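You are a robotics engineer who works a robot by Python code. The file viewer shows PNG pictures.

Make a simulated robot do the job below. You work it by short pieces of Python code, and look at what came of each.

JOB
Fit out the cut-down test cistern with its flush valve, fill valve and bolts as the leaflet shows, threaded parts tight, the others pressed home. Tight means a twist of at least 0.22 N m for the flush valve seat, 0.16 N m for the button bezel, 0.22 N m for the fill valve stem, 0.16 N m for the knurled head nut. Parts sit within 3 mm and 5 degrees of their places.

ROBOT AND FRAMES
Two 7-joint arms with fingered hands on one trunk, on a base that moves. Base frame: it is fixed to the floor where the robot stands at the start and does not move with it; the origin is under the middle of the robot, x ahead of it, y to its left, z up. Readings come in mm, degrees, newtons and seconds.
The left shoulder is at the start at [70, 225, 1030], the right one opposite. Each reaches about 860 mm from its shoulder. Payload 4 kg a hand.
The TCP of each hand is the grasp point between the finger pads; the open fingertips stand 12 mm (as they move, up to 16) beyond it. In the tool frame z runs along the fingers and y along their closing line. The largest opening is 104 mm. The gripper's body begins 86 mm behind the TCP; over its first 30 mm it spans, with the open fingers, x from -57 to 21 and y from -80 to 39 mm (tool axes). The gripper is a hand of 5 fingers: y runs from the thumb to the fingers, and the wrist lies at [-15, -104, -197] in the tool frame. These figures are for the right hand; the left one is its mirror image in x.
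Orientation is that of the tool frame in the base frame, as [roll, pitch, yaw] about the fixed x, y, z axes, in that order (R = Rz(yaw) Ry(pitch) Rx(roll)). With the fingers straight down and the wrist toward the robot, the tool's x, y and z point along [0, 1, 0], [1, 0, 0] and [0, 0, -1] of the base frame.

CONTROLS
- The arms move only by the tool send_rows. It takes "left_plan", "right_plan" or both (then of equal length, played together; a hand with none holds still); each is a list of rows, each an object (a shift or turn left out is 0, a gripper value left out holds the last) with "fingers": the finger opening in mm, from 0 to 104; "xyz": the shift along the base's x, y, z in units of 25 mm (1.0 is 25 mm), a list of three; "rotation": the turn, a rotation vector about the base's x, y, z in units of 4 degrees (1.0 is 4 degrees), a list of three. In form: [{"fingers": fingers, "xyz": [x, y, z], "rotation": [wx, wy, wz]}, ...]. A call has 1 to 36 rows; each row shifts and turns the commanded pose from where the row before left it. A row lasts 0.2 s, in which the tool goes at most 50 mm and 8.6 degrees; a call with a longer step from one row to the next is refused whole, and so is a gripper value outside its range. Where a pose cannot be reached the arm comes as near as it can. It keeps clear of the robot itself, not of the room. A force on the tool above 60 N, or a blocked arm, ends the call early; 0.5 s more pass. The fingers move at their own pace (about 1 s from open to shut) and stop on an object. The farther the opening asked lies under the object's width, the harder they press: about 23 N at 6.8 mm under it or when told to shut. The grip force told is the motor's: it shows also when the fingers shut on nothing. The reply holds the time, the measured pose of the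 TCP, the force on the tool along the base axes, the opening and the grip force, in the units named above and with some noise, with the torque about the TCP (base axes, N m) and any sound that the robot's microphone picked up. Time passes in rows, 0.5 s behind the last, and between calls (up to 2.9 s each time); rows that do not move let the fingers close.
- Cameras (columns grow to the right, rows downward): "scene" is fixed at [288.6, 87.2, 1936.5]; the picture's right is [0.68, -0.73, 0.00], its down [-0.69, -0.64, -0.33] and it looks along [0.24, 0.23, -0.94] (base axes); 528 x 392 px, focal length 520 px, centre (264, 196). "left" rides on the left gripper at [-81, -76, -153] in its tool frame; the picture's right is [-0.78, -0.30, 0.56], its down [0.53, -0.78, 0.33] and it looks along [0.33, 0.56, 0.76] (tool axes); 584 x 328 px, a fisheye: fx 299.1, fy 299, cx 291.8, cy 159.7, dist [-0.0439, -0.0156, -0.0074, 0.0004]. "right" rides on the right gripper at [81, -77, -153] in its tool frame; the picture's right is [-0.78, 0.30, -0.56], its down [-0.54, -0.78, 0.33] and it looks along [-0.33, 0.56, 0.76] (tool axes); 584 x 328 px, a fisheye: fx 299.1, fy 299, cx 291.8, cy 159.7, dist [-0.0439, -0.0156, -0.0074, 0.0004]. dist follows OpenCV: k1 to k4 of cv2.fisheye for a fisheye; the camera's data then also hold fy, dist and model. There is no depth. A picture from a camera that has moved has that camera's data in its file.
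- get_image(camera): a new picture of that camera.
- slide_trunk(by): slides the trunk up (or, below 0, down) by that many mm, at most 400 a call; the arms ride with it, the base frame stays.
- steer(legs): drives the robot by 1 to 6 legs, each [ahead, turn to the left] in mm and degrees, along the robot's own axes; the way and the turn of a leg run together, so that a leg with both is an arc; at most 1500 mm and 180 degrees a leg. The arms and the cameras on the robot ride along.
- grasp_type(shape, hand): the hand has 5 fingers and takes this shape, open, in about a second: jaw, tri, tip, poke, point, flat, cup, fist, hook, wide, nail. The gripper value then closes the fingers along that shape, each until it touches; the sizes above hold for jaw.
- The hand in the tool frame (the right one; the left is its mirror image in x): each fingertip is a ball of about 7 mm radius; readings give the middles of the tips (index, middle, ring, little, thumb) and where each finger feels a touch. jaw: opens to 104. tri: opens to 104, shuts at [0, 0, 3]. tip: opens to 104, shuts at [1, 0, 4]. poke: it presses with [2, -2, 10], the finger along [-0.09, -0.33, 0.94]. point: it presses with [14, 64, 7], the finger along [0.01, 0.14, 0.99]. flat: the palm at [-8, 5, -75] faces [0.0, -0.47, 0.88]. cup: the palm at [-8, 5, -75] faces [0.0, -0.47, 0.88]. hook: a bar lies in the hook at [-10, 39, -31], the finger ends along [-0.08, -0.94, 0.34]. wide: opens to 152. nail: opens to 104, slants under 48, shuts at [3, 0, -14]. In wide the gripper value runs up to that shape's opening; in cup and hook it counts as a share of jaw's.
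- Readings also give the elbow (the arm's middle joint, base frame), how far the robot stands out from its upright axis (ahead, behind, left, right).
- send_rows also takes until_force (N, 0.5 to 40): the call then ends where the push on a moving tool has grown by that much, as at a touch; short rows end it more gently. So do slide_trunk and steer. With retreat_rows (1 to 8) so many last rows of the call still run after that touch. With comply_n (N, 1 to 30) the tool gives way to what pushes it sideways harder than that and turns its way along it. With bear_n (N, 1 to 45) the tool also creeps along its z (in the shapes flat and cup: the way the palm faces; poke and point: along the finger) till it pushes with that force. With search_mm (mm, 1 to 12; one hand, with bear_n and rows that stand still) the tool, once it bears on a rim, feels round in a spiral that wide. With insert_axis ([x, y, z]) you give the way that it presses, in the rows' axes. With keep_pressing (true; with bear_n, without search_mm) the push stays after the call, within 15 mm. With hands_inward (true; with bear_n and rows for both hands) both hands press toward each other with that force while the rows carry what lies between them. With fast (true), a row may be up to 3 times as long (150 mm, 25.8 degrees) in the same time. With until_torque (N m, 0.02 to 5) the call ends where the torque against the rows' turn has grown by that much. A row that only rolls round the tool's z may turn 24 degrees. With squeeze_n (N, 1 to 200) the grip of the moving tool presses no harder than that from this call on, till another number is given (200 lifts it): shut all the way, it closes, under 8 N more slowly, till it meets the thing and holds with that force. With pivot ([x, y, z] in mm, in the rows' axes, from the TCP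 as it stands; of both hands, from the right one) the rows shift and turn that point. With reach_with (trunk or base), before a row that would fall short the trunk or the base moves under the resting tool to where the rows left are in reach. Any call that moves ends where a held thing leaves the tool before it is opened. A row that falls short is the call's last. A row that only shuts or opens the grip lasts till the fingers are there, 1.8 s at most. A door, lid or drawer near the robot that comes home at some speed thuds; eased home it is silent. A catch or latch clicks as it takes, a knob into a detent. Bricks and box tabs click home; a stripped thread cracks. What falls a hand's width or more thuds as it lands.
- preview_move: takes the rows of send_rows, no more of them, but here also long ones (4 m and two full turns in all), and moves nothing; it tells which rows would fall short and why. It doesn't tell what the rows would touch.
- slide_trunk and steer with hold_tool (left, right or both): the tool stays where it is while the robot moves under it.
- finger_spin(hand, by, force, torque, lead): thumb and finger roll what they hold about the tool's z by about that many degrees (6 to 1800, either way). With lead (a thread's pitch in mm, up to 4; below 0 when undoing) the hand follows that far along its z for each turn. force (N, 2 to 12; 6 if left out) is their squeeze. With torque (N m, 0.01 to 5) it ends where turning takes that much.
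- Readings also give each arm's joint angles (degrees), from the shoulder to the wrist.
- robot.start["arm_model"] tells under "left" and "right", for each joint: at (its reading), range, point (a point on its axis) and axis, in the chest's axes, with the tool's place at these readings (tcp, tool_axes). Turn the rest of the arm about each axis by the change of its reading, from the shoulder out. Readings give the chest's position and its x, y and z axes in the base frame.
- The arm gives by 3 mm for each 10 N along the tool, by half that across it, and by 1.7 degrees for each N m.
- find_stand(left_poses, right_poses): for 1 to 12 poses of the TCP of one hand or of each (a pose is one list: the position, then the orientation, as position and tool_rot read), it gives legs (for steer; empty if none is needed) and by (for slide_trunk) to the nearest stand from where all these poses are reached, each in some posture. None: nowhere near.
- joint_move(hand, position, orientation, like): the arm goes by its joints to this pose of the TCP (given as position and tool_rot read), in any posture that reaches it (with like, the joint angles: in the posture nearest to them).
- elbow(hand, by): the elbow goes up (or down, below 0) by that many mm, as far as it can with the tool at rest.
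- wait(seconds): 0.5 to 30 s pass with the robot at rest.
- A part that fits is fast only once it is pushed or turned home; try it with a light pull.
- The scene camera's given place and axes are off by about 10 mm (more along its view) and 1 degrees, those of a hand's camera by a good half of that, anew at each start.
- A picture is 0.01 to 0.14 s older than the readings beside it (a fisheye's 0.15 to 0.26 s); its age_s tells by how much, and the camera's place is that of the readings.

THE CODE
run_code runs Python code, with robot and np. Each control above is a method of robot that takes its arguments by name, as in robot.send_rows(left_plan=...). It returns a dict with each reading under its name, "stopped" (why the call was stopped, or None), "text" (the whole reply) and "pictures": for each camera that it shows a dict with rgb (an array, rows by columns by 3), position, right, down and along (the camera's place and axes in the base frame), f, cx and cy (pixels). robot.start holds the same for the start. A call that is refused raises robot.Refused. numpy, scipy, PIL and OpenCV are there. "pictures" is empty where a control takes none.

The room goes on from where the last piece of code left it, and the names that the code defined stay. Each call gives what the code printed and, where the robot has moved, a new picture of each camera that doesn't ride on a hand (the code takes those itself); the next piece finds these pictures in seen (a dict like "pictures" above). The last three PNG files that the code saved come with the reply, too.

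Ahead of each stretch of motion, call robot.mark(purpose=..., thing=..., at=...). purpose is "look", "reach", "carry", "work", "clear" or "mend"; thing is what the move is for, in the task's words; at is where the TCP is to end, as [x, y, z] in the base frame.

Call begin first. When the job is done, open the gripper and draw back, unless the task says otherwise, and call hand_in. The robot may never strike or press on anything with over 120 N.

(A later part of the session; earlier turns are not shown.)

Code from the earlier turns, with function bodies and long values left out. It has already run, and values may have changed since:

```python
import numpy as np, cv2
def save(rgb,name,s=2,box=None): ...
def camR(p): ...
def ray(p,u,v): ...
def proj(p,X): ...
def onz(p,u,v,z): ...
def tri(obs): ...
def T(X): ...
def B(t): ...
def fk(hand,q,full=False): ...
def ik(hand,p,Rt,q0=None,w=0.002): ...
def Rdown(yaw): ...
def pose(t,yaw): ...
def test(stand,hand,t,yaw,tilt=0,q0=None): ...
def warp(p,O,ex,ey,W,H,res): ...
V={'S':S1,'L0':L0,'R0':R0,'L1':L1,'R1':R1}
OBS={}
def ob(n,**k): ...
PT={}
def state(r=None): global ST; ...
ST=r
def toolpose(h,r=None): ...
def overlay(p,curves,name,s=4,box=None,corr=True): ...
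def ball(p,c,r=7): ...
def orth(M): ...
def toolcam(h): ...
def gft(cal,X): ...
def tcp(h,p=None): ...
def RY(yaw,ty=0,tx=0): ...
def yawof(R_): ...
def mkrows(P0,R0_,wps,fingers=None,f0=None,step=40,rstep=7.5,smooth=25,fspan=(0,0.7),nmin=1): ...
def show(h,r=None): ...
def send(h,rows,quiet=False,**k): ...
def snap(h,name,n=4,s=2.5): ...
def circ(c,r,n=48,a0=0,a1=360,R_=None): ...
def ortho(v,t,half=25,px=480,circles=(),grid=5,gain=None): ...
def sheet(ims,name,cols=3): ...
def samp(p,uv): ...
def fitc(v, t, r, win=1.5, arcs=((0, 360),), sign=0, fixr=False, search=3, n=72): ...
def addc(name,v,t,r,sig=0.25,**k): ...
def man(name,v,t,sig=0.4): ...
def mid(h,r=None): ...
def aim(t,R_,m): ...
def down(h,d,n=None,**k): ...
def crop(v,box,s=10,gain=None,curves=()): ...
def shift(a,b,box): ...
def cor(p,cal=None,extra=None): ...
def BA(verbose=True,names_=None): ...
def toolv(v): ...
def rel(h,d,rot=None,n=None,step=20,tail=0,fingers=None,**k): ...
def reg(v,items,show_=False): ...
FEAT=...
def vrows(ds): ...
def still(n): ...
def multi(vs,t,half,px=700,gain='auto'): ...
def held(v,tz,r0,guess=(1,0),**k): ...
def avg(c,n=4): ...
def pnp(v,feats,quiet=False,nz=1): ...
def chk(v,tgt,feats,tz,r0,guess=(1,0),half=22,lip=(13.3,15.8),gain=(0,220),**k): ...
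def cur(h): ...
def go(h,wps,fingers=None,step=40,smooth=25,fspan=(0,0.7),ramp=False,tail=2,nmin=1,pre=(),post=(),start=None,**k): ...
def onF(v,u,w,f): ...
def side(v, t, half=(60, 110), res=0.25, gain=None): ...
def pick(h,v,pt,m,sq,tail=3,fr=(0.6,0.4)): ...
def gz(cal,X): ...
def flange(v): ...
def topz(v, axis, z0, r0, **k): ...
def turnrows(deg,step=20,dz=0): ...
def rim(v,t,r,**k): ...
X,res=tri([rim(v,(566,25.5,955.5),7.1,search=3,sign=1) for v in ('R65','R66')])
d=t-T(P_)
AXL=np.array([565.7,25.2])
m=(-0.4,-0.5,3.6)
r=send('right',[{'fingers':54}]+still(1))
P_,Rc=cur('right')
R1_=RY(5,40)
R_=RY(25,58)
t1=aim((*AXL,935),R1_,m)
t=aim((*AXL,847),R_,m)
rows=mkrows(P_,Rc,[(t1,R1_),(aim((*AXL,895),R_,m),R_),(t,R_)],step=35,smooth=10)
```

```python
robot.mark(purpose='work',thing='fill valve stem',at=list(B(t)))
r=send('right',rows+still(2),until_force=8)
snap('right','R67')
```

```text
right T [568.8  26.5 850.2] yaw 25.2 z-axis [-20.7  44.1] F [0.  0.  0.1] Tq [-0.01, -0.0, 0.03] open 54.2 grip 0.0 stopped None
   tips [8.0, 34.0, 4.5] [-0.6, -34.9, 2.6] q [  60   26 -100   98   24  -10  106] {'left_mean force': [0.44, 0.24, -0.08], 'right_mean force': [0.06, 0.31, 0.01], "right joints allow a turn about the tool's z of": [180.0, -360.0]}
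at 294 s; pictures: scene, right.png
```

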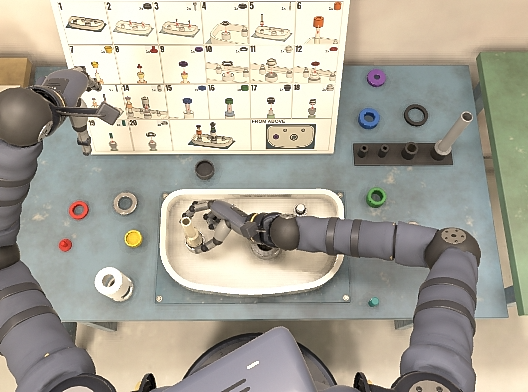

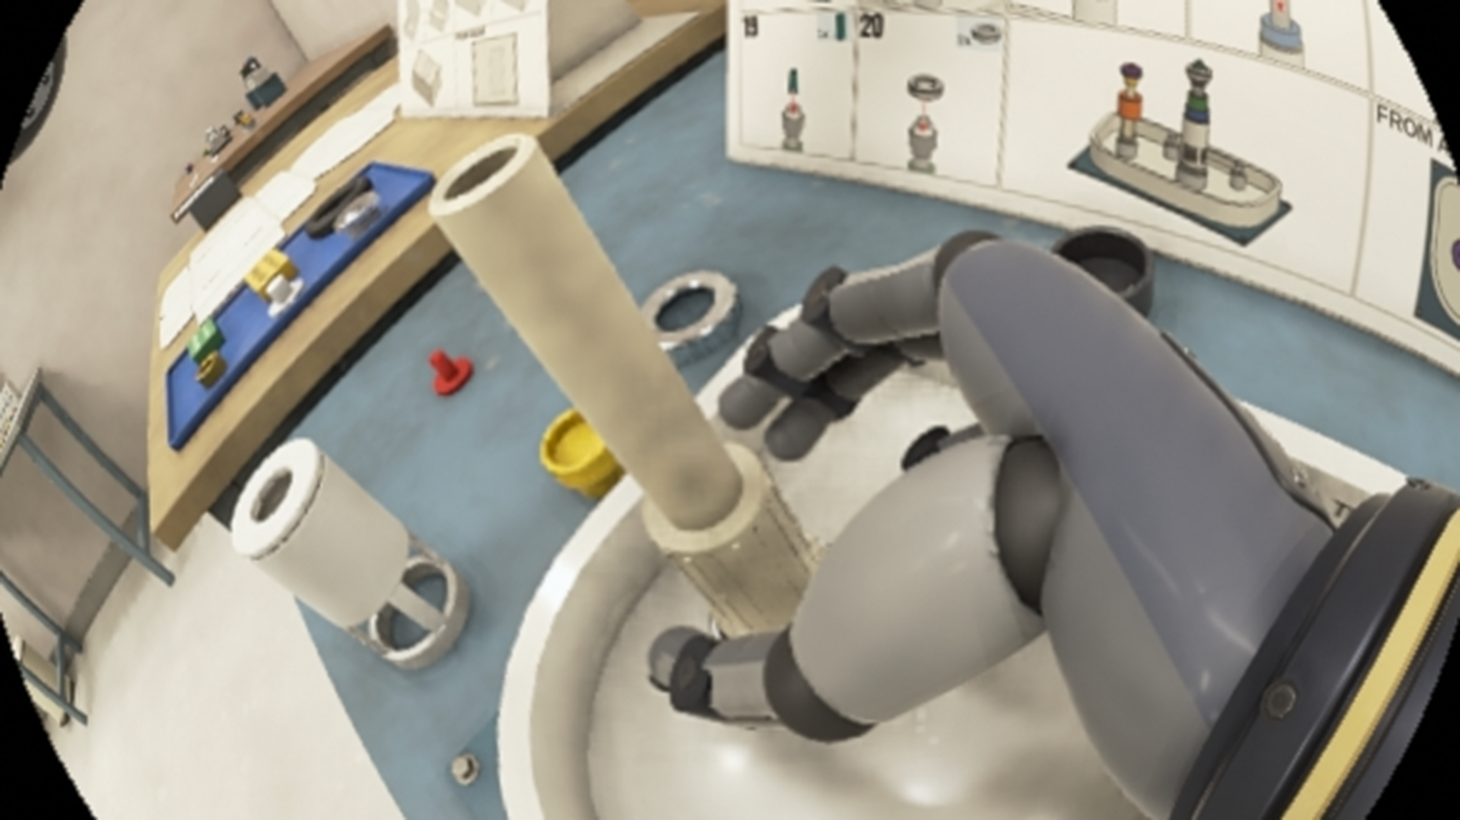

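```python
t2,r2,e=fitc('R67',(*AXL,955.7),9.6,search=2); print(t2,r2,e)
t3,r3,e=fitc('R67',(*AXL,862.5),15.3,search=2,arcs=[(150,330)]); print(t3,r3,e)
P_,Rc=toolv('R67'); pin=T(P_+Rc@np.array(m)); print('pinch',pin)
d=np.r_[AXL-pin[:2],0]
r=send('right',vrows([d])+[{'fingers':0}]+still(5),squeeze_n=200); print(r['right_fingertips'])
snap('right','R68',s=0)
P_,Rc=cur('right'); piv=(B([*AXL,847])-P_).tolist(); print(T(np.array(piv)))
r=send('right',turnrows(32,2),until_torque=0.33,pivot=piv)
r=state(robot.wait(seconds=0.5)); show('right'); print(r['right_fingertips'])
snap('right','R69',s=0)
sheet([crop(v,(160,40,350,290),4) for v in ('R68','R69')],'a.png',2)
```

```text
[566.8  24.6 955.7] 8.586044490688083 0.4529739784160118
[569.2  31.  862.5] 17.561730889749416 0.4911166812694636
pinch [567.2  28.8 847.9]
right T [566.7  22.3 850.2] yaw 25.1 z-axis [-20.7  44.1] F [ 0.  -0.1  0.5] Tq [-0.0, 0.01, -0.09] open 23.5 grip 23.0 stopped None
   tips [9.6, 19.2, 4.4] [0.0, -18.6, 3.6] q [ 60  26 -99  99  24 -10 106] {'left_mean force': [-0.08, -0.08, -0.03], 'right_mean force': [0.13, 0.02, -0.05], 'right_touch': [[9.4, 15.9, 4.3], [-7.4, 16.4, 3.7], None, None, [-0.4, -13.0, 3.0]], "right joints allow a turn about the tool's z of": [180.0, -360.0]}
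[[9.6, 19.2, 4.4], [-8.6, 19.9, 3.5], [-25.4, -4.6, -65.1], [-37.0, -5.8, -70.1], [0.0, -18.6, 3.6]]
[-0.8  3.6 -3.3]
right T [564.6  22.4 851.4] yaw 7.3 z-axis [-6.2 48.1] F [-0.6  0.1 -0.7] Tq [-0.03, -0.01, 0.3] open 23.1 grip 23.0 stopped stopped in row 10 (right hand): the torque grew by the amount asked; the commanded pose is now the measured one
   tips [9.6, 19.2, 4.4] [-0.6, -16.1, 1.8] q [ 36  26 -79 108   4 -33 111] {'right_touch': [[8.5, 16.2, 2.8], [-9.0, 16.5, 4.8], None, None, [0.1, -12.1, 2.8]], "right joints allow a turn about the tool's z of": [140.0, -330.0], 'stopped in row 10 (right hand)': 'the torque grew by the amount asked; the commanded pose is now the measured one'}
right T [564.6  22.4 851.4] yaw 7.3 z-axis [-6.2 48.2] F [-1.  -0.9  0.1] Tq [-0.03, -0.04, 0.3] open 23.1 grip 22.9 stopped None
   tips [9.6, 19.2, 4.4] [-0.6, -16.1, 1.8] q [ 36  26 -79 108   4 -33 111] {'left_mean force': [0.01, -0.32, -0.31], 'right_mean force': [0.27, -0.89, -0.15], 'right_touch': [[8.1, 16.0, 2.9], [-8.1, 16.1, 5.7], None, None, [-0.1, -11.7, 2.6]]}
[[9.6, 19.2, 4.4], [-8.6, 19.9, 3.5], [-25.0, -4.6, -66.1], [-37.1, -5.1, -70.7], [-0.6, -16.1, 1.8]]
at 302 s; pictures: scene, a.png
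```

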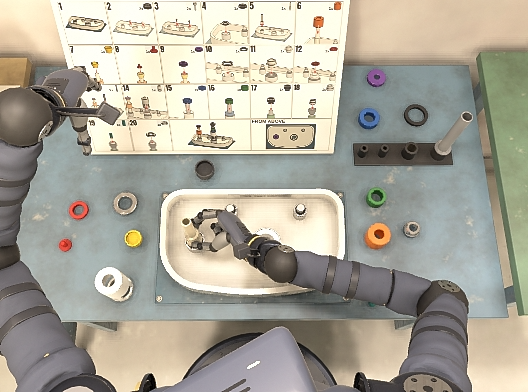

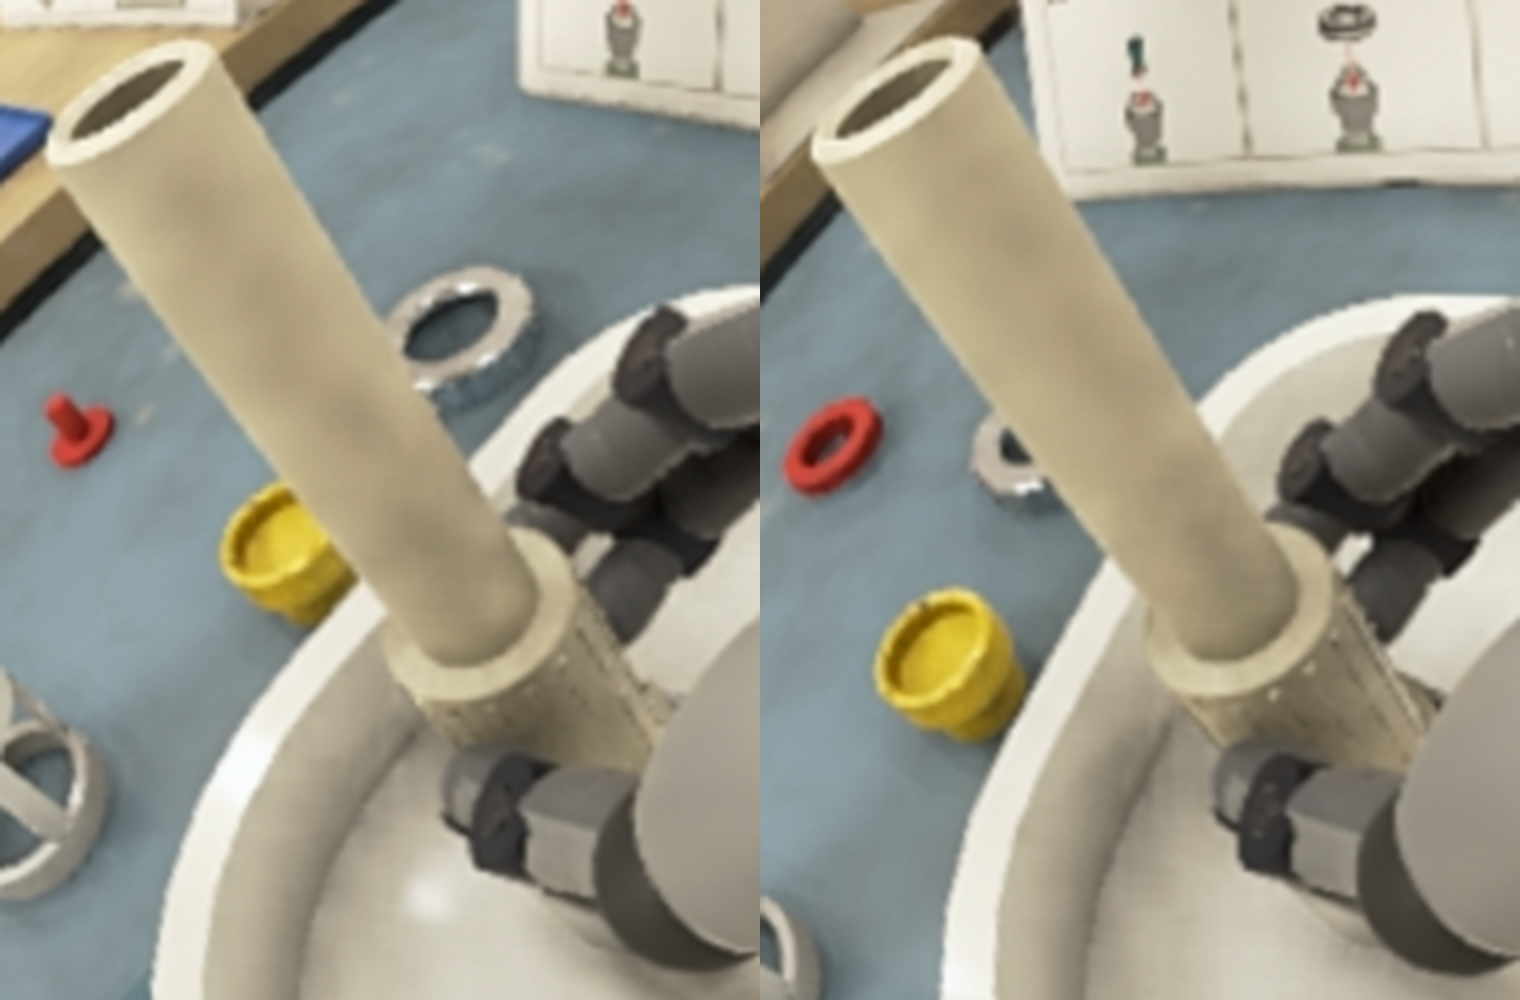

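```python
P_,Rc=cur('right'); piv=(B([*AXL,847])-P_).tolist()
r=send('right',turnrows(4,1)+still(2),pivot=piv,until_torque=0.07)
o=T(PT['orange']); R_=RY(0,20); t=aim((o[0],o[1],828),R_,m)
robot.mark(purpose='reach',thing='orange float',at=list(B(t)))
P_,Rc=cur('right'); p0=T(P_)
go('right',[(p0+[4,-40,28],None),((575,-200,895),RY(2,38)),(t+[0,10,40],R_),(t,R_)],pre=[{'fingers':56}],fingers=68,fspan=(0.5,0.8),step=40)
snap('right','R70'); snap('scene','S3',s=0)
```

```text
right T [563.6  22.7 849.5] yaw 5.9 z-axis [-5.  48.1] F [ 0.8 -2.2  0. ] Tq [-0.08, -0.05, 0.3] open 23.1 grip 23.4 stopped stopped in row 3 (right hand): the torque grew by the amount asked; the commanded pose is now the measured one
   tips [9.6, 19.2, 4.4] [-0.6, -16.1, 1.8] q [ 35  25 -78 109   2 -35 112] {'right_touch': [[9.1, 15.3, 2.7], [-6.5, 16.0, 5.4], None, None, [0.2, -12.1, 2.7]], "right joints allow a turn about the tool's z of": [130.0, -330.0], 'stopped in row 3 (right hand)': 'the torque grew by the amount asked; the commanded pose is now the measured one'}
right T [ 579.5 -393.3  831.2] yaw -0.2 z-axis [ 0.4 19.9] F [ 0.6 -0.4  0.2] Tq [-0.02, 0.02, -0.04] open 69.3 grip 0.1 stopped None
   tips [9.4, 40.7, 3.7] [0.1, -42.5, 3.1] q [ 50  81 -86 122  33 -28  77] {'left_mean force': [-0.28, -0.4, 0.36], 'right_mean force': [0.18, -0.01, 0.14], "right joints allow a turn about the tool's z of": [130.0, -10.0]}
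at 308 s; pictures: scene, right.png
```

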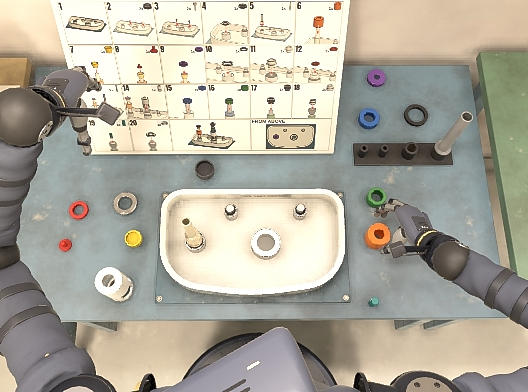

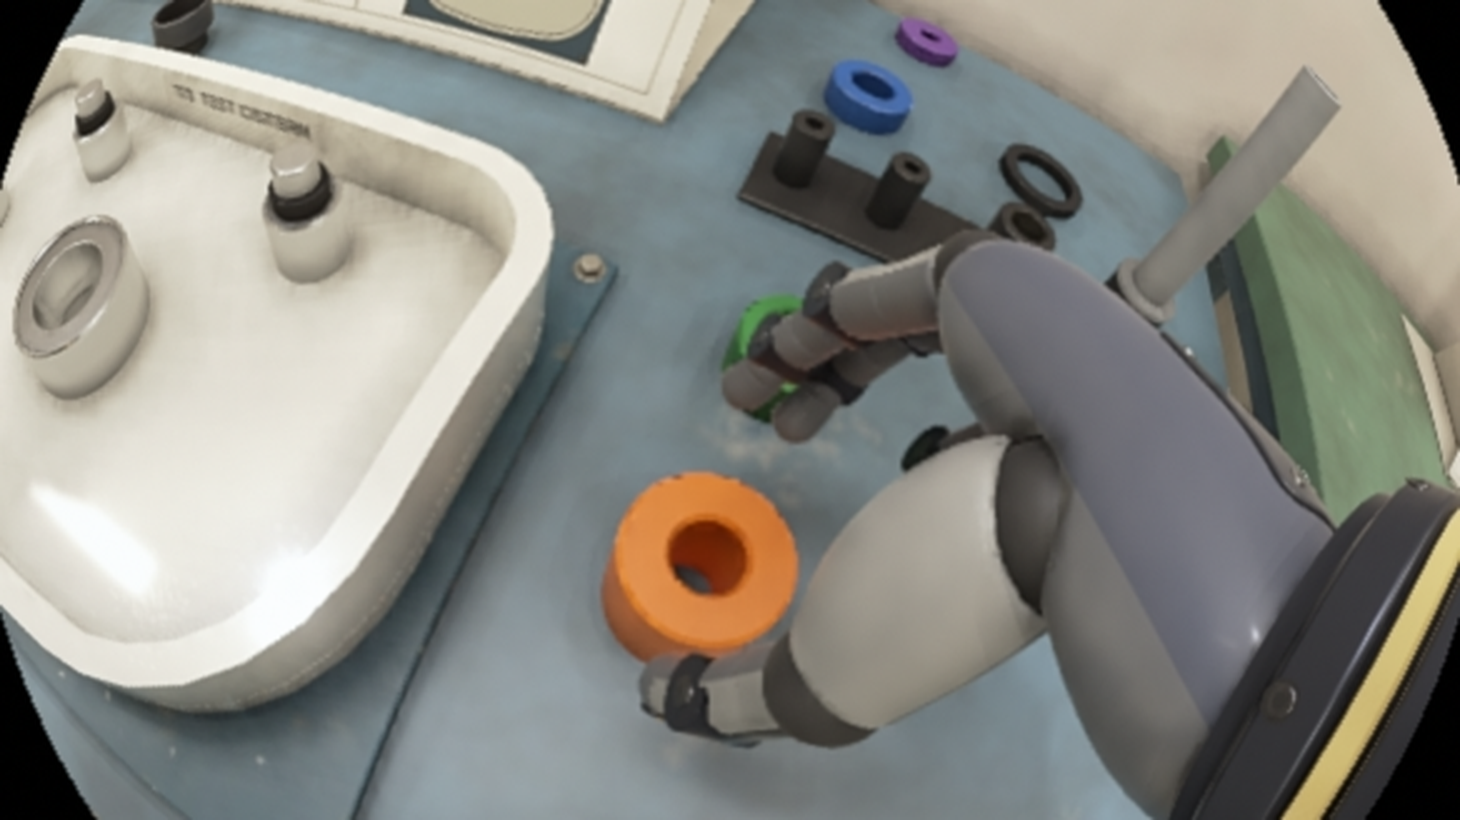

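```python
o=T(PT['orange']); t2,r2,e=fitc('R70',o,25.4,search=3,sign=-1,arcs=[(-160,170)]); print(o,t2,r2,e)
ok=pick('right','R70',(t2[0],t2[1],791),(0.2,-0.5,3.5),12,fr=(0.5,0.35,0.15))
snap('right','R71',s=0); assert ok
P_,Rc=toolv('R71'); t3,r3,e=fitc('R71',o,25.4,search=3,sign=-1,arcs=[(-160,170)]); OT=Rc.T@(B(t3)-P_); OA=Rc.T@np.array([0,0,1.]); print('top in tool',OT,r3,e)
R_=RY(25,20); t=aim((*AXL,955.7+44+10),R_,OT)
robot.mark(purpose='carry',thing='orange float',at=list(B(t)))
go('right',[(T(P_)+[0,0,70],None),((570,-120,1010),RY(18,20)),(t+[0,-8,16],R_),(t,R_)],pre=vrows([(0,0,6)]),start=(P_+[0,0,6],Rc),step=40,tail=3)
snap('right','R72')
```

```text
[ 580.8 -392.7  803.2] [ 579.8 -392.6  803.2] 25.990566928194358 0.26833484040222716
move [  0.8  -0.7 -37. ]
right T [ 581.7 -394.1  795.9] yaw -0.2 z-axis [ 0.3 19.9] F [ 0.5 -0.3  0.1] Tq [-0.04, 0.05, -0.03] open 42.7 grip 12.1 stopped None
   tips [8.9, 26.9, 4.0] [-0.4, -31.5, 3.1] q [ 46  78 -86 117  25 -26  82] {'left_mean force': [-0.05, 0.06, -0.11], 'right_mean force': [0.08, 0.13, -0.15], 'right_touch': [[7.2, 23.2, 3.4], [-7.3, 21.4, 4.1], None, None, [-0.8, -26.7, 2.5]], "right joints allow a turn about the tool's z of": [130.0, -20.0]}
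top in tool [ 4.2 -2.  -6.2] 25.52186549281606 0.29338671970719415
right T [ 567.8   25.4 1001.7] yaw 24.9 z-axis [-8.4 17.9] F [ 0.4 -0.6  0.7] Tq [-0.01, 0.03, 0.02] open 41.8 grip 12.4 stopped None
   tips [8.9, 26.9, 4.0] [1.4, -31.5, 2.5] q [ 78  14 -82 114  50 -72  83] {'left_mean force': [-0.25, 0.38, 0.12], 'right_mean force': [0.22, -0.04, -0.48], 'right_touch': [[7.0, 23.3, 3.9], [-8.4, 21.8, 4.2], None, None, [0.1, -26.5, 3.8]], "right joints allow a turn about the tool's z of": [110.0, -220.0]}
at 315 s; pictures: scene, right.png
```

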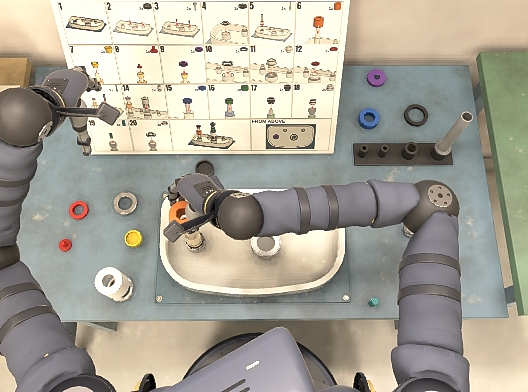

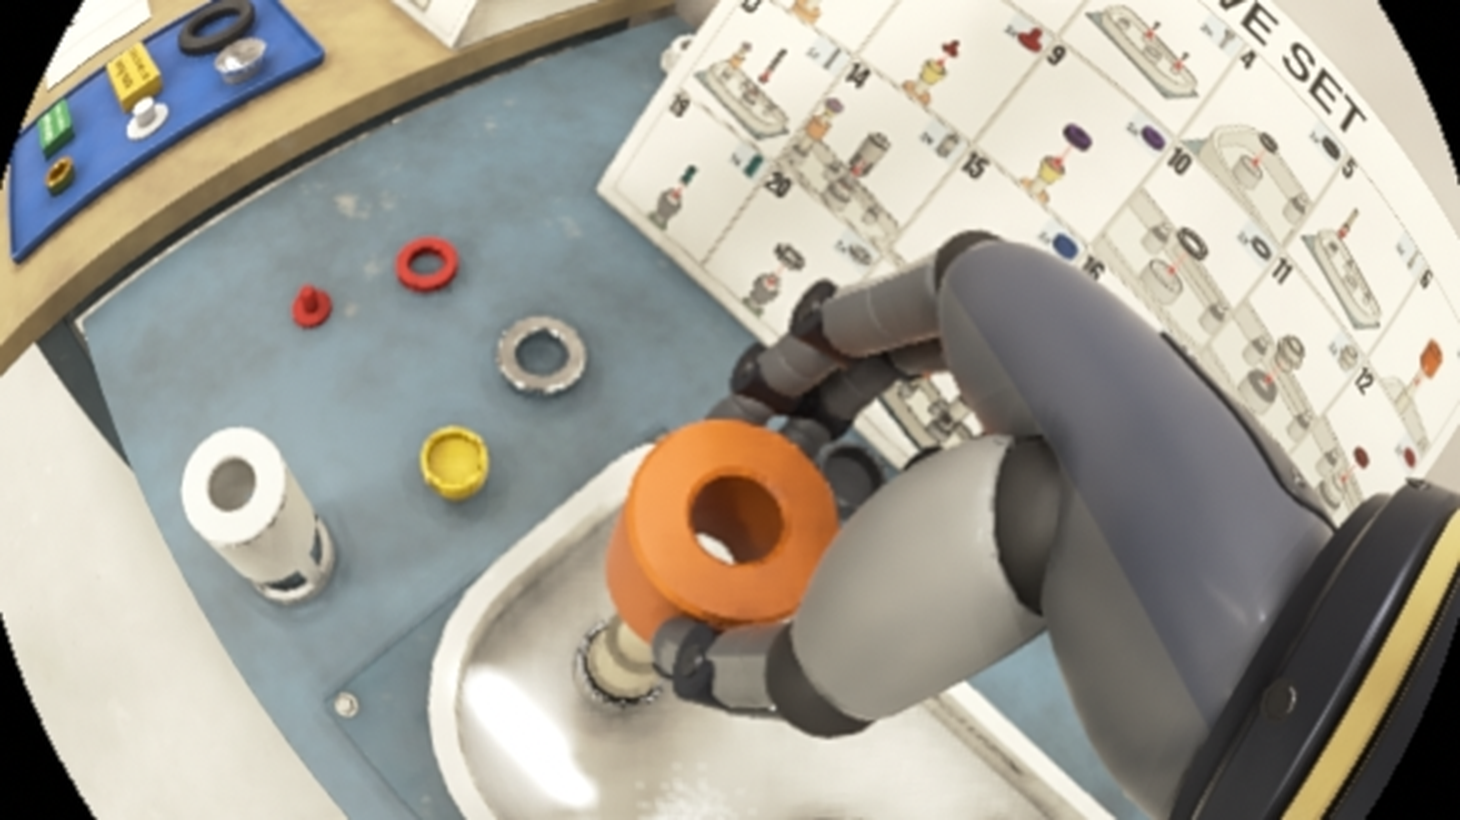

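```python
FEAT['bezel']=(28.2,dict(search=2,sign=-1)); 
for v in ('R60','R66','R72','S'): addc('house',v,T(PT['house']),13.3,search=3,sign=1)
for v in ('R66','R72'):
    for n in ('yellow','red'): addc(n,v,T(PT[n]),FEAT[n][0],**FEAT[n][1])
OBS['pin']['R72']=(309/2.5,292/2.5,0.8); OBS['pin']['R66']=(516/2.5,72/2.5,0.8)
OBS['screwFL']['R72']=(346/2.5,705/2.5,0.6); OBS['screwFL']['R66']=(249/2.5,417/2.5,0.6)
for v in ('R66','R67'): addc('stemI',v,(*AXL,955.7),7.1,search=3,sign=1)
BA(False,['house','yellow','red','pin','stemI','bossL'])
P_,Rc=toolv('R72'); c=T(P_+Rc@OT); t3,r3,e=fitc('R72',c,25.5,search=2,arcs=[(0,200)]); print(c,t3,r3,e)
t4,r4,e=fitc('R72',c,11,search=2,sign=1); print('bore',t4,r4,e)
sheet([ortho('R72',c,35,px=700,circles=[(*t3,r3),(*t4,r4),(t3[0],t3[1],c[2]-44,25.5),(*AXL,955.7,10),(*AXL,862.5,15.5),(*AXL,815,18.9)])],'a.png')
```

```text
house R60 [465.3 193.2 863.9] r 13.20 rms 0.35
house R66 [464.9 192.2 863.9] r 13.00 rms 0.33
house R72 [463.8 196.  863.9] r 13.15 rms 0.18
house S [464.6 194.  863.9] r 13.27 rms 0.27
yellow R66 [577.2 170.7 785.1] r 19.16 rms 0.29
red R66 [650.8 309.9 767.3] r 22.06 rms 0.45
yellow R72 [576.1 173.6 785.1] r 19.28 rms 0.36
red R72 [650.4 312.8 767.3] r 21.94 rms 0.36
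stemI R66 [565.2  25.  955.7] r 7.15 rms 0.27
stemI R67 [565.9  27.5 955.7] r 5.92 rms 0.59
cost 136.9 n 242
scene [-7.28, -5.22, -10.73, -0.12, 0.02, -0.31, -0.0, 0.0, 0.0, 0.0]  
left [-5.03, 0.17, -8.5, -0.47, -0.16, 0.02, -0.0, -0.0, -0.0, -0.0]  
right [-1.22, 5.04, 6.32, 0.16, -0.1, -0.22, -0.0, 0.0, 0.0, -0.01]  
bossL [565.3  25.7 806.5] +- [0.5 0.5 0.9] {'S': 0.1, 'R1': 0.0, 'L1': 0.1, 'R25': 0.0, 'R47': 0.1}
red [651.5 311.4 766.3] +- [0.7 1.3 1.7] {'S': 0.1, 'L1': 0.2, 'R60': 0.2, 'R66': 0.2, 'R72': 0.2}
yellow [577.2 171.  785.1] +- [0.6 0.9 1.4] {'S': 0.2, 'L1': 0.5, 'R54': 0.1, 'R60': 0.1, 'R66': 0.1, 'R72': 0.2}
house [464.9 195.4 860.7] +- [0.8 0.9 1.6] {'R60': 0.1, 'S': 0.1, 'R66': 0.1, 'R72': 0.2}
pin [566.1 331.2 780.5] +- [1.7 3.2 4. ] {'R60': 0.5, 'S': 0.6, 'R72': 0.9, 'R66': 0.3}
stemI [565.4  25.5 956.6] +- [0.6 0.8 0.8] {'R66': 0.0, 'R67': 0.0}
[ 566.2   24.8 1008.4] [ 566.    24.3 1008.4] 26.009343777640584 0.28174446225953137
bore [ 565.6   24.2 1008.4] 11.45444822686099 0.3708413588914435
at 315 s; pictures: a.png
```

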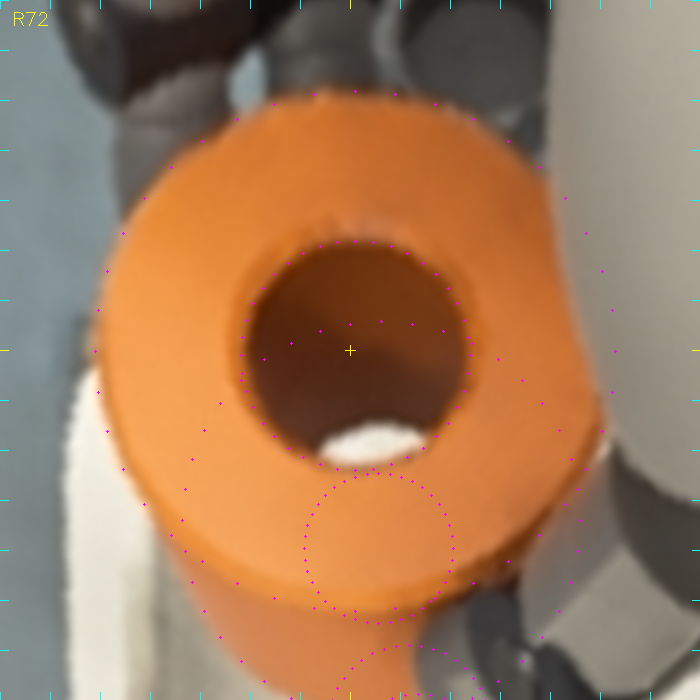

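```python
del OBS['stemI']
AXL=np.array([565.5,25.3])
robot.mark(purpose='work',thing='orange float',at=list(B([567.5,26.4,899])))
r=send('right',vrows([(-0.3,1.0,-4)]+[(0,0,-5)]*20+[(0,0,-3)]*3),until_force=4)
r=state(robot.wait(seconds=0.5))
snap('right','R73')
```

```text
right T [569.5  26.7 902.9] yaw 24.9 z-axis [-8.2 17.8] F [0.6 0.1 1.2] Tq [0.01, 0.0, 0.01] open 41.1 grip 12.0 stopped stopped in row 22 (right hand): the force on the tool changed by as much as was asked; the commanded pose now lies on the row's line, as far along as the tool got
   tips [8.9, 26.9, 4.0] [0.2, -31.7, 3.1] q [ 69  14 -90 110  37 -64  84] {'right_touch': [[7.7, 22.7, 3.9], [-8.1, 22.0, 3.4], None, None, [-0.9, -26.5, 1.3]], "right joints allow a turn about the tool's z of": [120.0, -40.0], 'stopped in row 22 (right hand)': "the force on the tool changed by as much as was asked; the commanded pose now lies on the row's line, as far along as the tool got"}
at 320 s; pictures: scene, right.png
```

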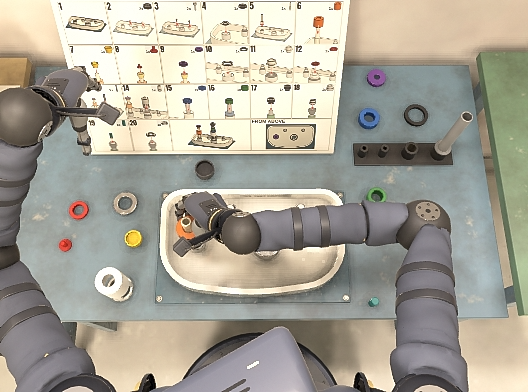

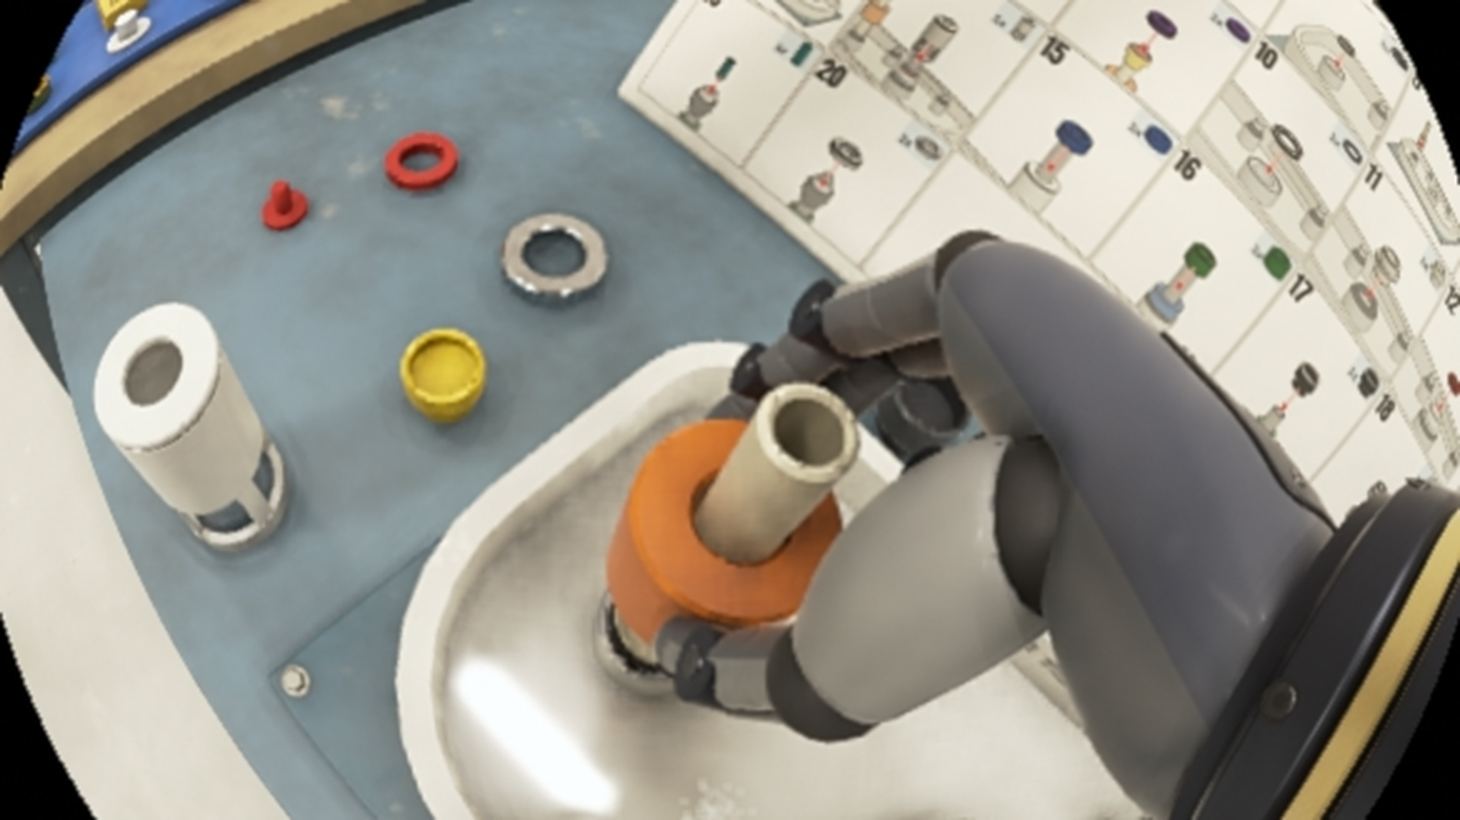

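```python
FEAT['house']=(13.2,dict(search=2,sign=1))
pnp('R73',['yellow','red','house'],True)
r=send('right',vrows([(0,0,-2)]*6),until_force=13,squeeze_n=18)
r=state(robot.wait(seconds=0.5))
snap('right','R74',s=0); pnp('R74',['yellow','red','house'],True)
for v in ('R73','R74'):
    topz(v,AXL,956,7.1,search=2,sign=1); P_,Rc=toolv(v); c=T(P_+Rc@OT); print(fitc(v,c,25.5,search=2,arcs=[(30,200)]))
sheet([side('R67',(*AXL,880),(30,90),0.2),side('R74',(*AXL,880),(40,90),0.2)[:,50:350]],'a.png')
```

```text
shift [-0.3 -0.7 -0.6] cost 6.1 tool [569.3  25.9 902.4]
right T [568.1  26.8 902.2] yaw 25.0 z-axis [-7.8 17.7] F [-0.4  0.4  2.4] Tq [-0.03, -0.04, -0.02] open 41.3 grip 17.3 stopped stopped in row 6 (right hand): the force on the tool changed by as much as was asked; the commanded pose now lies on the row's line, as far along as the tool got
   tips [8.9, 26.9, 4.0] [0.4, -32.4, 3.6] q [ 68  15 -90 110  36 -64  84] {'right_touch': [[6.7, 23.2, 3.3], [-8.8, 22.3, 4.9], None, None, [0.2, -26.9, 2.3]], "right joints allow a turn about the tool's z of": [120.0, -40.0], 'stopped in row 6 (right hand)': "the force on the tool changed by as much as was asked; the commanded pose now lies on the row's line, as far along as the tool got"}
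  shift [ 0.2 -0.9 -0.8] cost 30.1 tool [568.7  25.4 901.2]
R73 rim z 956.6 r 6.83 side miss [ 0.1 -0.4] rms 0.10
(array([567.2,  25.9, 909.7]), np.float64(25.968611953704727), 0.2710587131268063)
R74 rim z 955.2 r 6.92 side miss [ 0.1 -0.6] rms 0.13
(array([566.5,  25.6, 908.5]), np.float64(26.03197214325518), 0.2605831568884518)
at 322 s; pictures: scene, a.png
```

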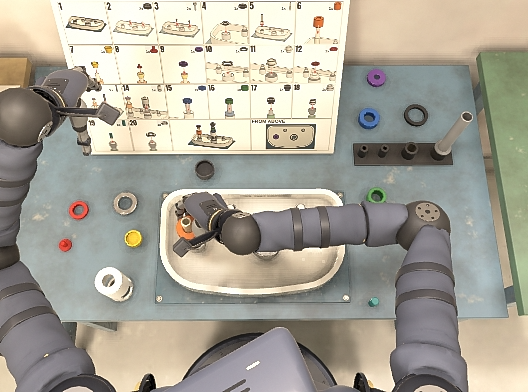

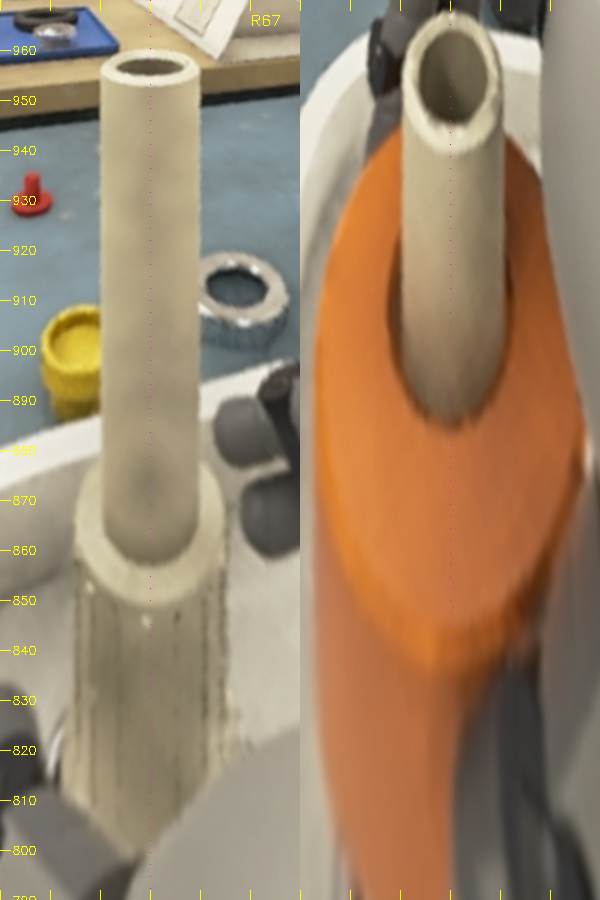

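```python
def plan(h,wps,fingers=None,step=40,smooth=25,fspan=(0,0.7),pre=(),start=None,nmin=1):
    P_,R_=start or cur(h); return list(pre)+mkrows(P_,R_,wps,fingers,None,step=step,smooth=smooth,fspan=fspan,nmin=nmin)
def both(L,R,tail=2,**k):
    n=max(len(L),len(R))+tail
    r=state(robot.send_rows(left_plan=L+still(n-len(L)),right_plan=R+still(n-len(R)),**k)); show('left'); show('right'); return r
y=T(PT['yellow']); RL=RY(-5); tl=aim((y[0],y[1],808),RL,(0.4,-0.5,3.5))
robot.mark(purpose='reach',thing='yellow valve head',at=list(B(tl)))
r=state(robot.grasp_type(shape='tri',hand='left')); print(r['left_fingertips'])
p0=T(cur('right')[0])
Rr=plan('right',[(p0+[0,-4,85],None),((640,-200,1010),RY(10,5)),((720,-380,990),RY(0))],pre=[{'fingers':68}])
Ll=plan('left',[((600,175,900),RL),(tl+[0,0,40],RL),(tl,RL)],fingers=56,pre=still(2))
both(Ll,Rr)
snap('left','L3')
```

```text
[[-7.8, 58.0, 2.9], [8.6, 59.1, 4.6], [25.1, -7.1, -50.2], [36.6, -8.4, -54.6], [0.4, -58.7, 1.3]]
left T [577.1 169.1 811.3] yaw -4.8 z-axis [-0.1 -0. ] F [-0.4 -0.2  0.3] Tq [-0.01, -0.01, -0.01] open 54.9 grip 0.0 stopped None
   tips [-8.6, 34.8, 4.6] [-0.4, -35.9, 2.7] q [  6  64 -34 125  26 -58  50] {'left_mean force': [0.01, 0.15, -0.14], 'right_mean force': [0.28, -0.25, -0.52], "left joints allow a turn about the tool's z of": [220.0, -70.0], "right joints allow a turn about the tool's z of": [140.0, -190.0]}
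right T [ 719.9 -382.3  988.3] yaw 0.4 z-axis [-0.4 -0.3] F [-0.2  0.4  0. ] Tq [-0.0, 0.01, 0.02] open 67.4 grip 0.1 stopped None
   tips [8.7, 41.1, 4.1] [-0.2, -43.2, 2.4] q [ 83  60 -83 109  58 -69  53] {'left_mean force': [0.01, 0.15, -0.14], 'right_mean force': [0.28, -0.25, -0.52], "left joints allow a turn about the tool's z of": [220.0, -70.0], "right joints allow a turn about the tool's z of": [140.0, -190.0]}
at 328 s; pictures: scene, left.png
```

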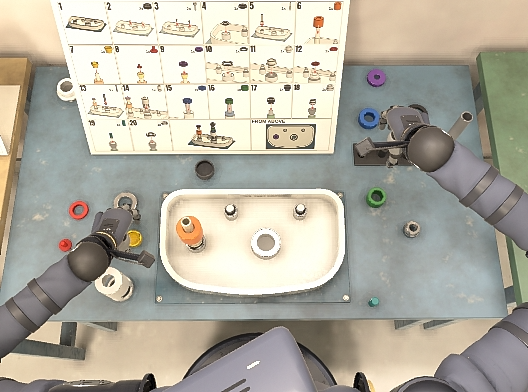

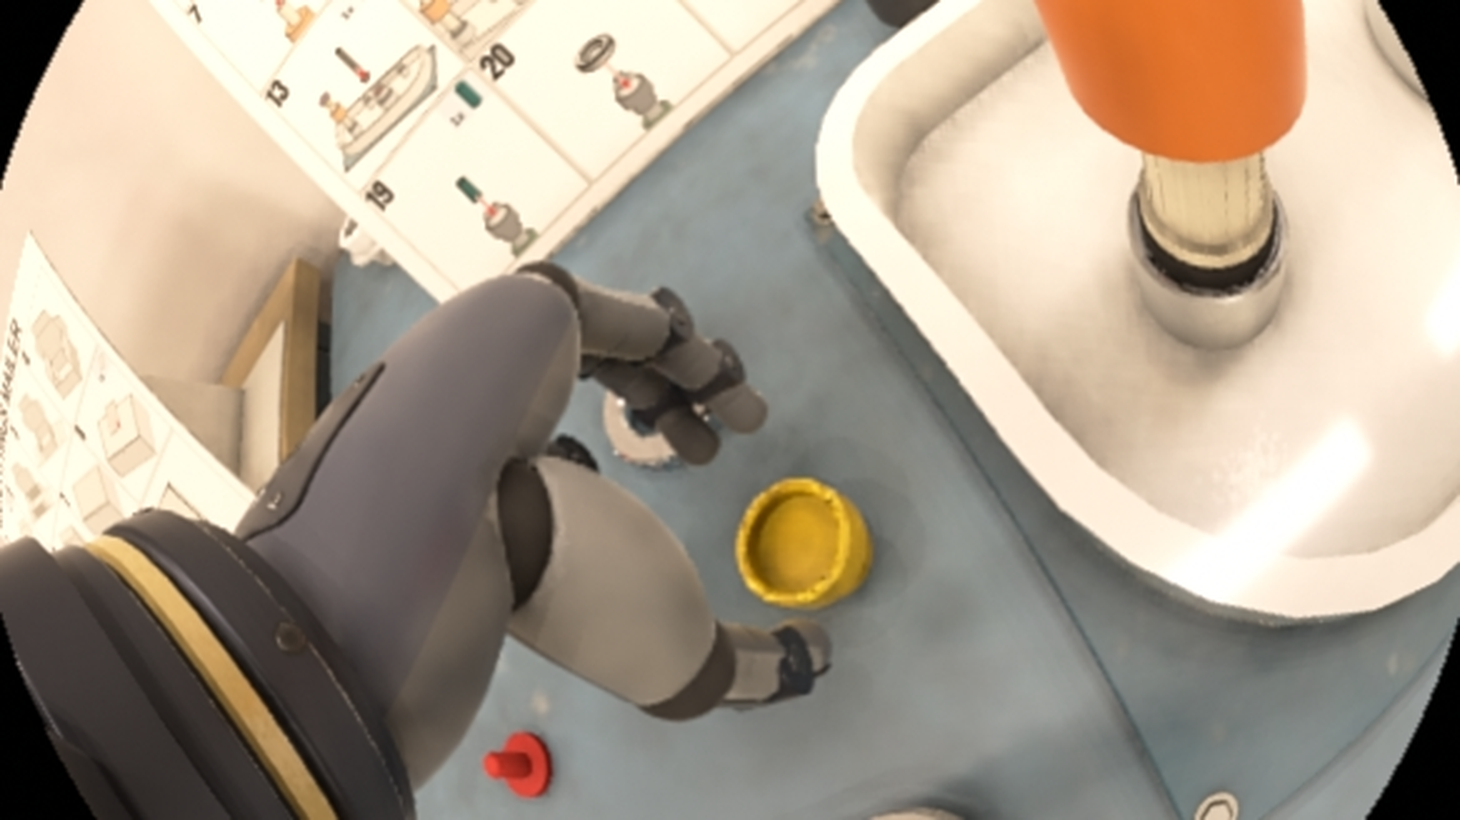

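```python
ims=[addc('yellow','L3',T(PT['yellow']),19.2,search=3,sign=0),addc('pin','L3',T(PT['pin']),5,search=5,sign=0,sig=0.5)]
ims+= [ortho('L3',(566,331,764),25,px=400),ortho('R73',(566,331,764),25,px=400),ortho('L3',(*AXL,815),35,px=400,circles=[(*AXL,814.5,18.9),(*AXL,807.8,23.2),(*AXL,816,18.4)]),ortho('L3',T(PT['screwFL']),15,px=400)]
sheet(ims,'a.png')
sheet([side('L3',(577.2,171,775),(30,35),0.1),side('R54',(577.2,171,775),(30,35),0.1),side('L3',(566,331,775),(20,35),0.1)],'b.png')
```

```text
yellow L3 [578.2 170.9 785.1] r 19.21 rms 0.32
pin L3 [567.3 332.5 780.5] r 4.92 rms 0.41
at 328 s; pictures: a.png, b.png
```

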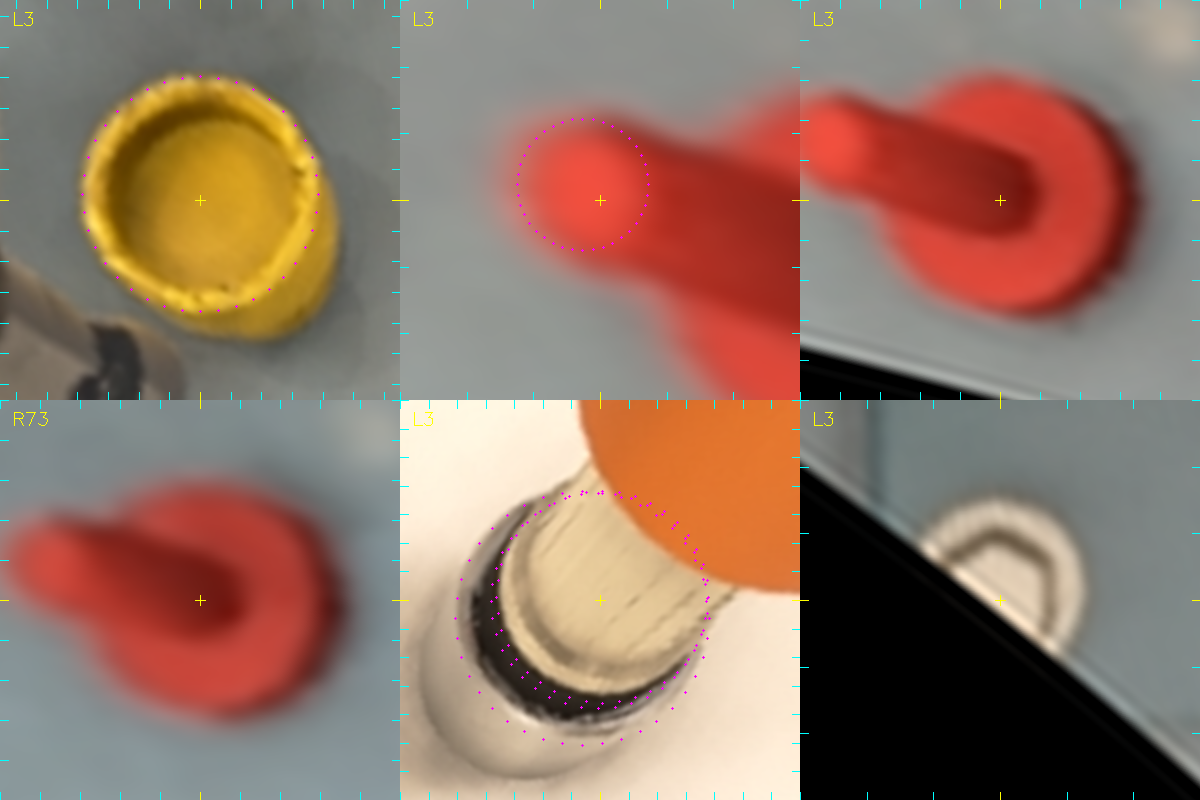

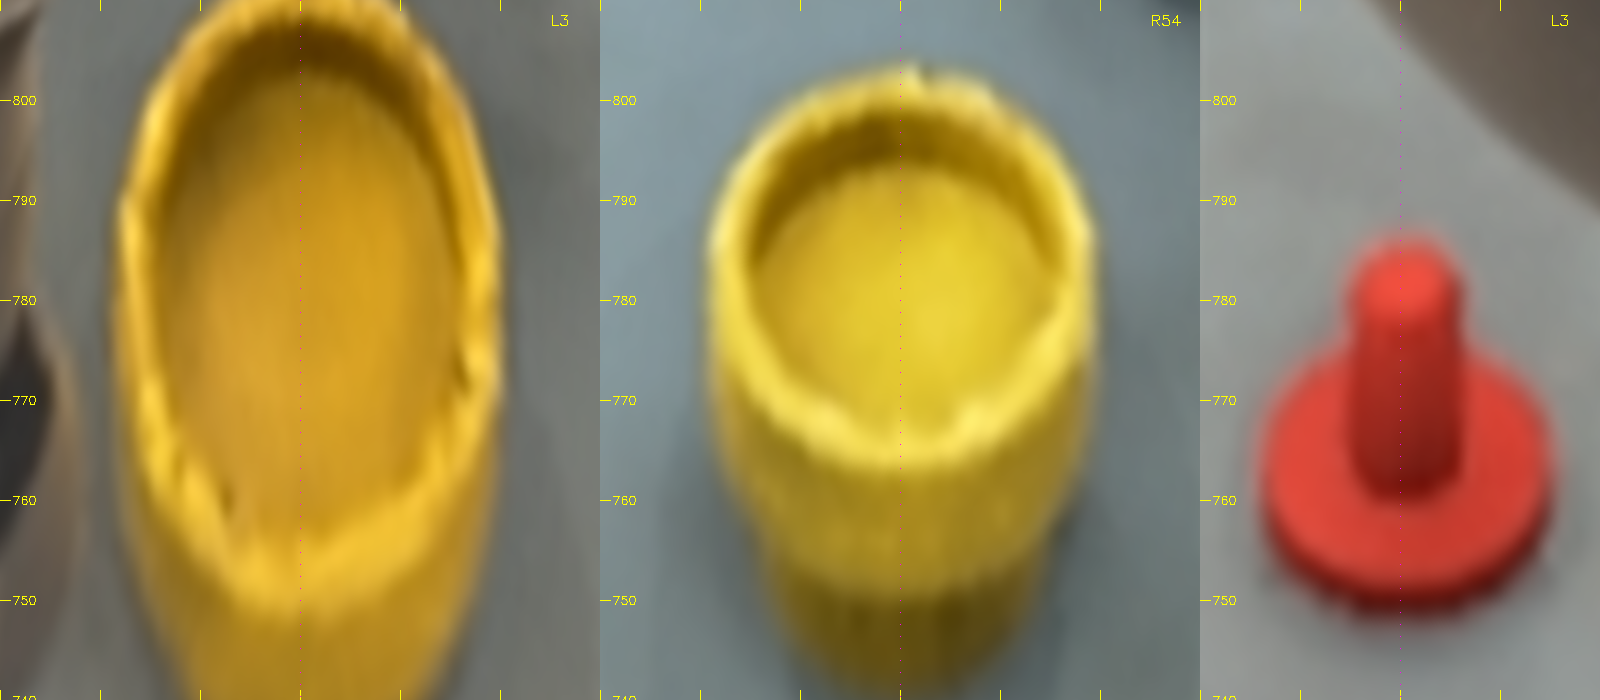

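```python
man('screwFL','L3',T(PT['screwFL'])+[0.8,0.4,0],0.7)
BA(False,['yellow','pin'])
y=T(PT['yellow'])
ok=pick('left','L3',(y[0],y[1],779.5),(0.0,-0.5,3.6),14,fr=(0.5,0.35,0.15))
snap('left','L4',s=0); assert ok
P_,Rc=toolv('L4'); t3,r3,e=fitc('L4',y,19.2,search=3); YT=Rc.T@(B(t3)-P_); print('top in tool',YT,r3,e)
R_=RY(-20); t=aim((*AXL,956.7+25.5+10),R_,YT)
robot.mark(purpose='carry',thing='yellow valve head',at=list(B(t)))
go('left',[(T(P_)+[0,0,120],None),((572,120,1005),RY(-14)),(t+[0,8,14],R_),(t,R_)],pre=vrows([(0,0,6)]),start=(P_+[0,0,6],Rc),step=38,tail=3)
snap('left','L5')
```

```text
cost 138.0 n 247
scene [-7.53, -5.3, -10.64, -0.12, 0.04, -0.3, -0.0, 0.0, 0.0, 0.0]  
left [-4.99, 0.37, -8.51, -0.44, -0.17, 0.01, -0.0, -0.0, -0.0, -0.0]  
right [-1.18, 5.07, 6.36, 0.16, -0.09, -0.21, -0.0, 0.0, 0.0, -0.01]  
yellow [577.4 170.8 785.4] +- [0.5 0.9 1.3] {'S': 0.2, 'L1': 0.5, 'R54': 0.1, 'R60': 0.1, 'R66': 0.2, 'R72': 0.3, 'L3': 0.1}
pin [566.  330.3 782. ] +- [1.3 2.5 2.6] {'R60': 0.4, 'S': 0.5, 'R72': 1.0, 'R66': 0.5, 'L3': 0.1}
move [  1.2   1.6 -28. ]
left T [577.5 172.  783.3] yaw -4.8 z-axis [-0. -0.] F [-0.3 -0.4  0.7] Tq [0.0, -0.01, -0.01] open 30.7 grip 13.9 stopped None
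   tips [-8.6, 22.3, 4.0] [0.2, -23.7, 3.3] q [  4  62 -35 121  23 -55  49] {'left_mean force': [0.04, 0.0, 0.04], 'left_touch': [[-6.9, 18.1, 4.2], [8.0, 16.2, 3.3], None, None, [-0.2, -19.0, 3.0]], 'right_mean force': [0.01, 0.06, -0.15], "left joints allow a turn about the tool's z of": [220.0, -110.0]}
top in tool [-0.2  0.1 -2.1] 18.96981405979434 0.4826162416311637
left T [565.9  24.7 989.7] yaw -20.0 z-axis [ 0.2 -0.2] F [-1.3  0.  -0.3] Tq [0.02, -0.02, 0.01] open 30.9 grip 14.1 stopped None
   tips [-8.6, 22.3, 4.0] [0.2, -23.7, 3.3] q [ 43  45 -41 140  46 -97  47] {'left_mean force': [0.36, -0.15, -0.65], 'left_touch': [[-7.1, 17.6, 4.0], [7.8, 16.1, 3.1], None, None, [-0.4, -19.4, 3.2]], 'right_mean force': [0.1, 0.03, 0.06], "left joints allow a turn about the tool's z of": [230.0, -100.0]}
at 333 s; pictures: scene, left.png
```

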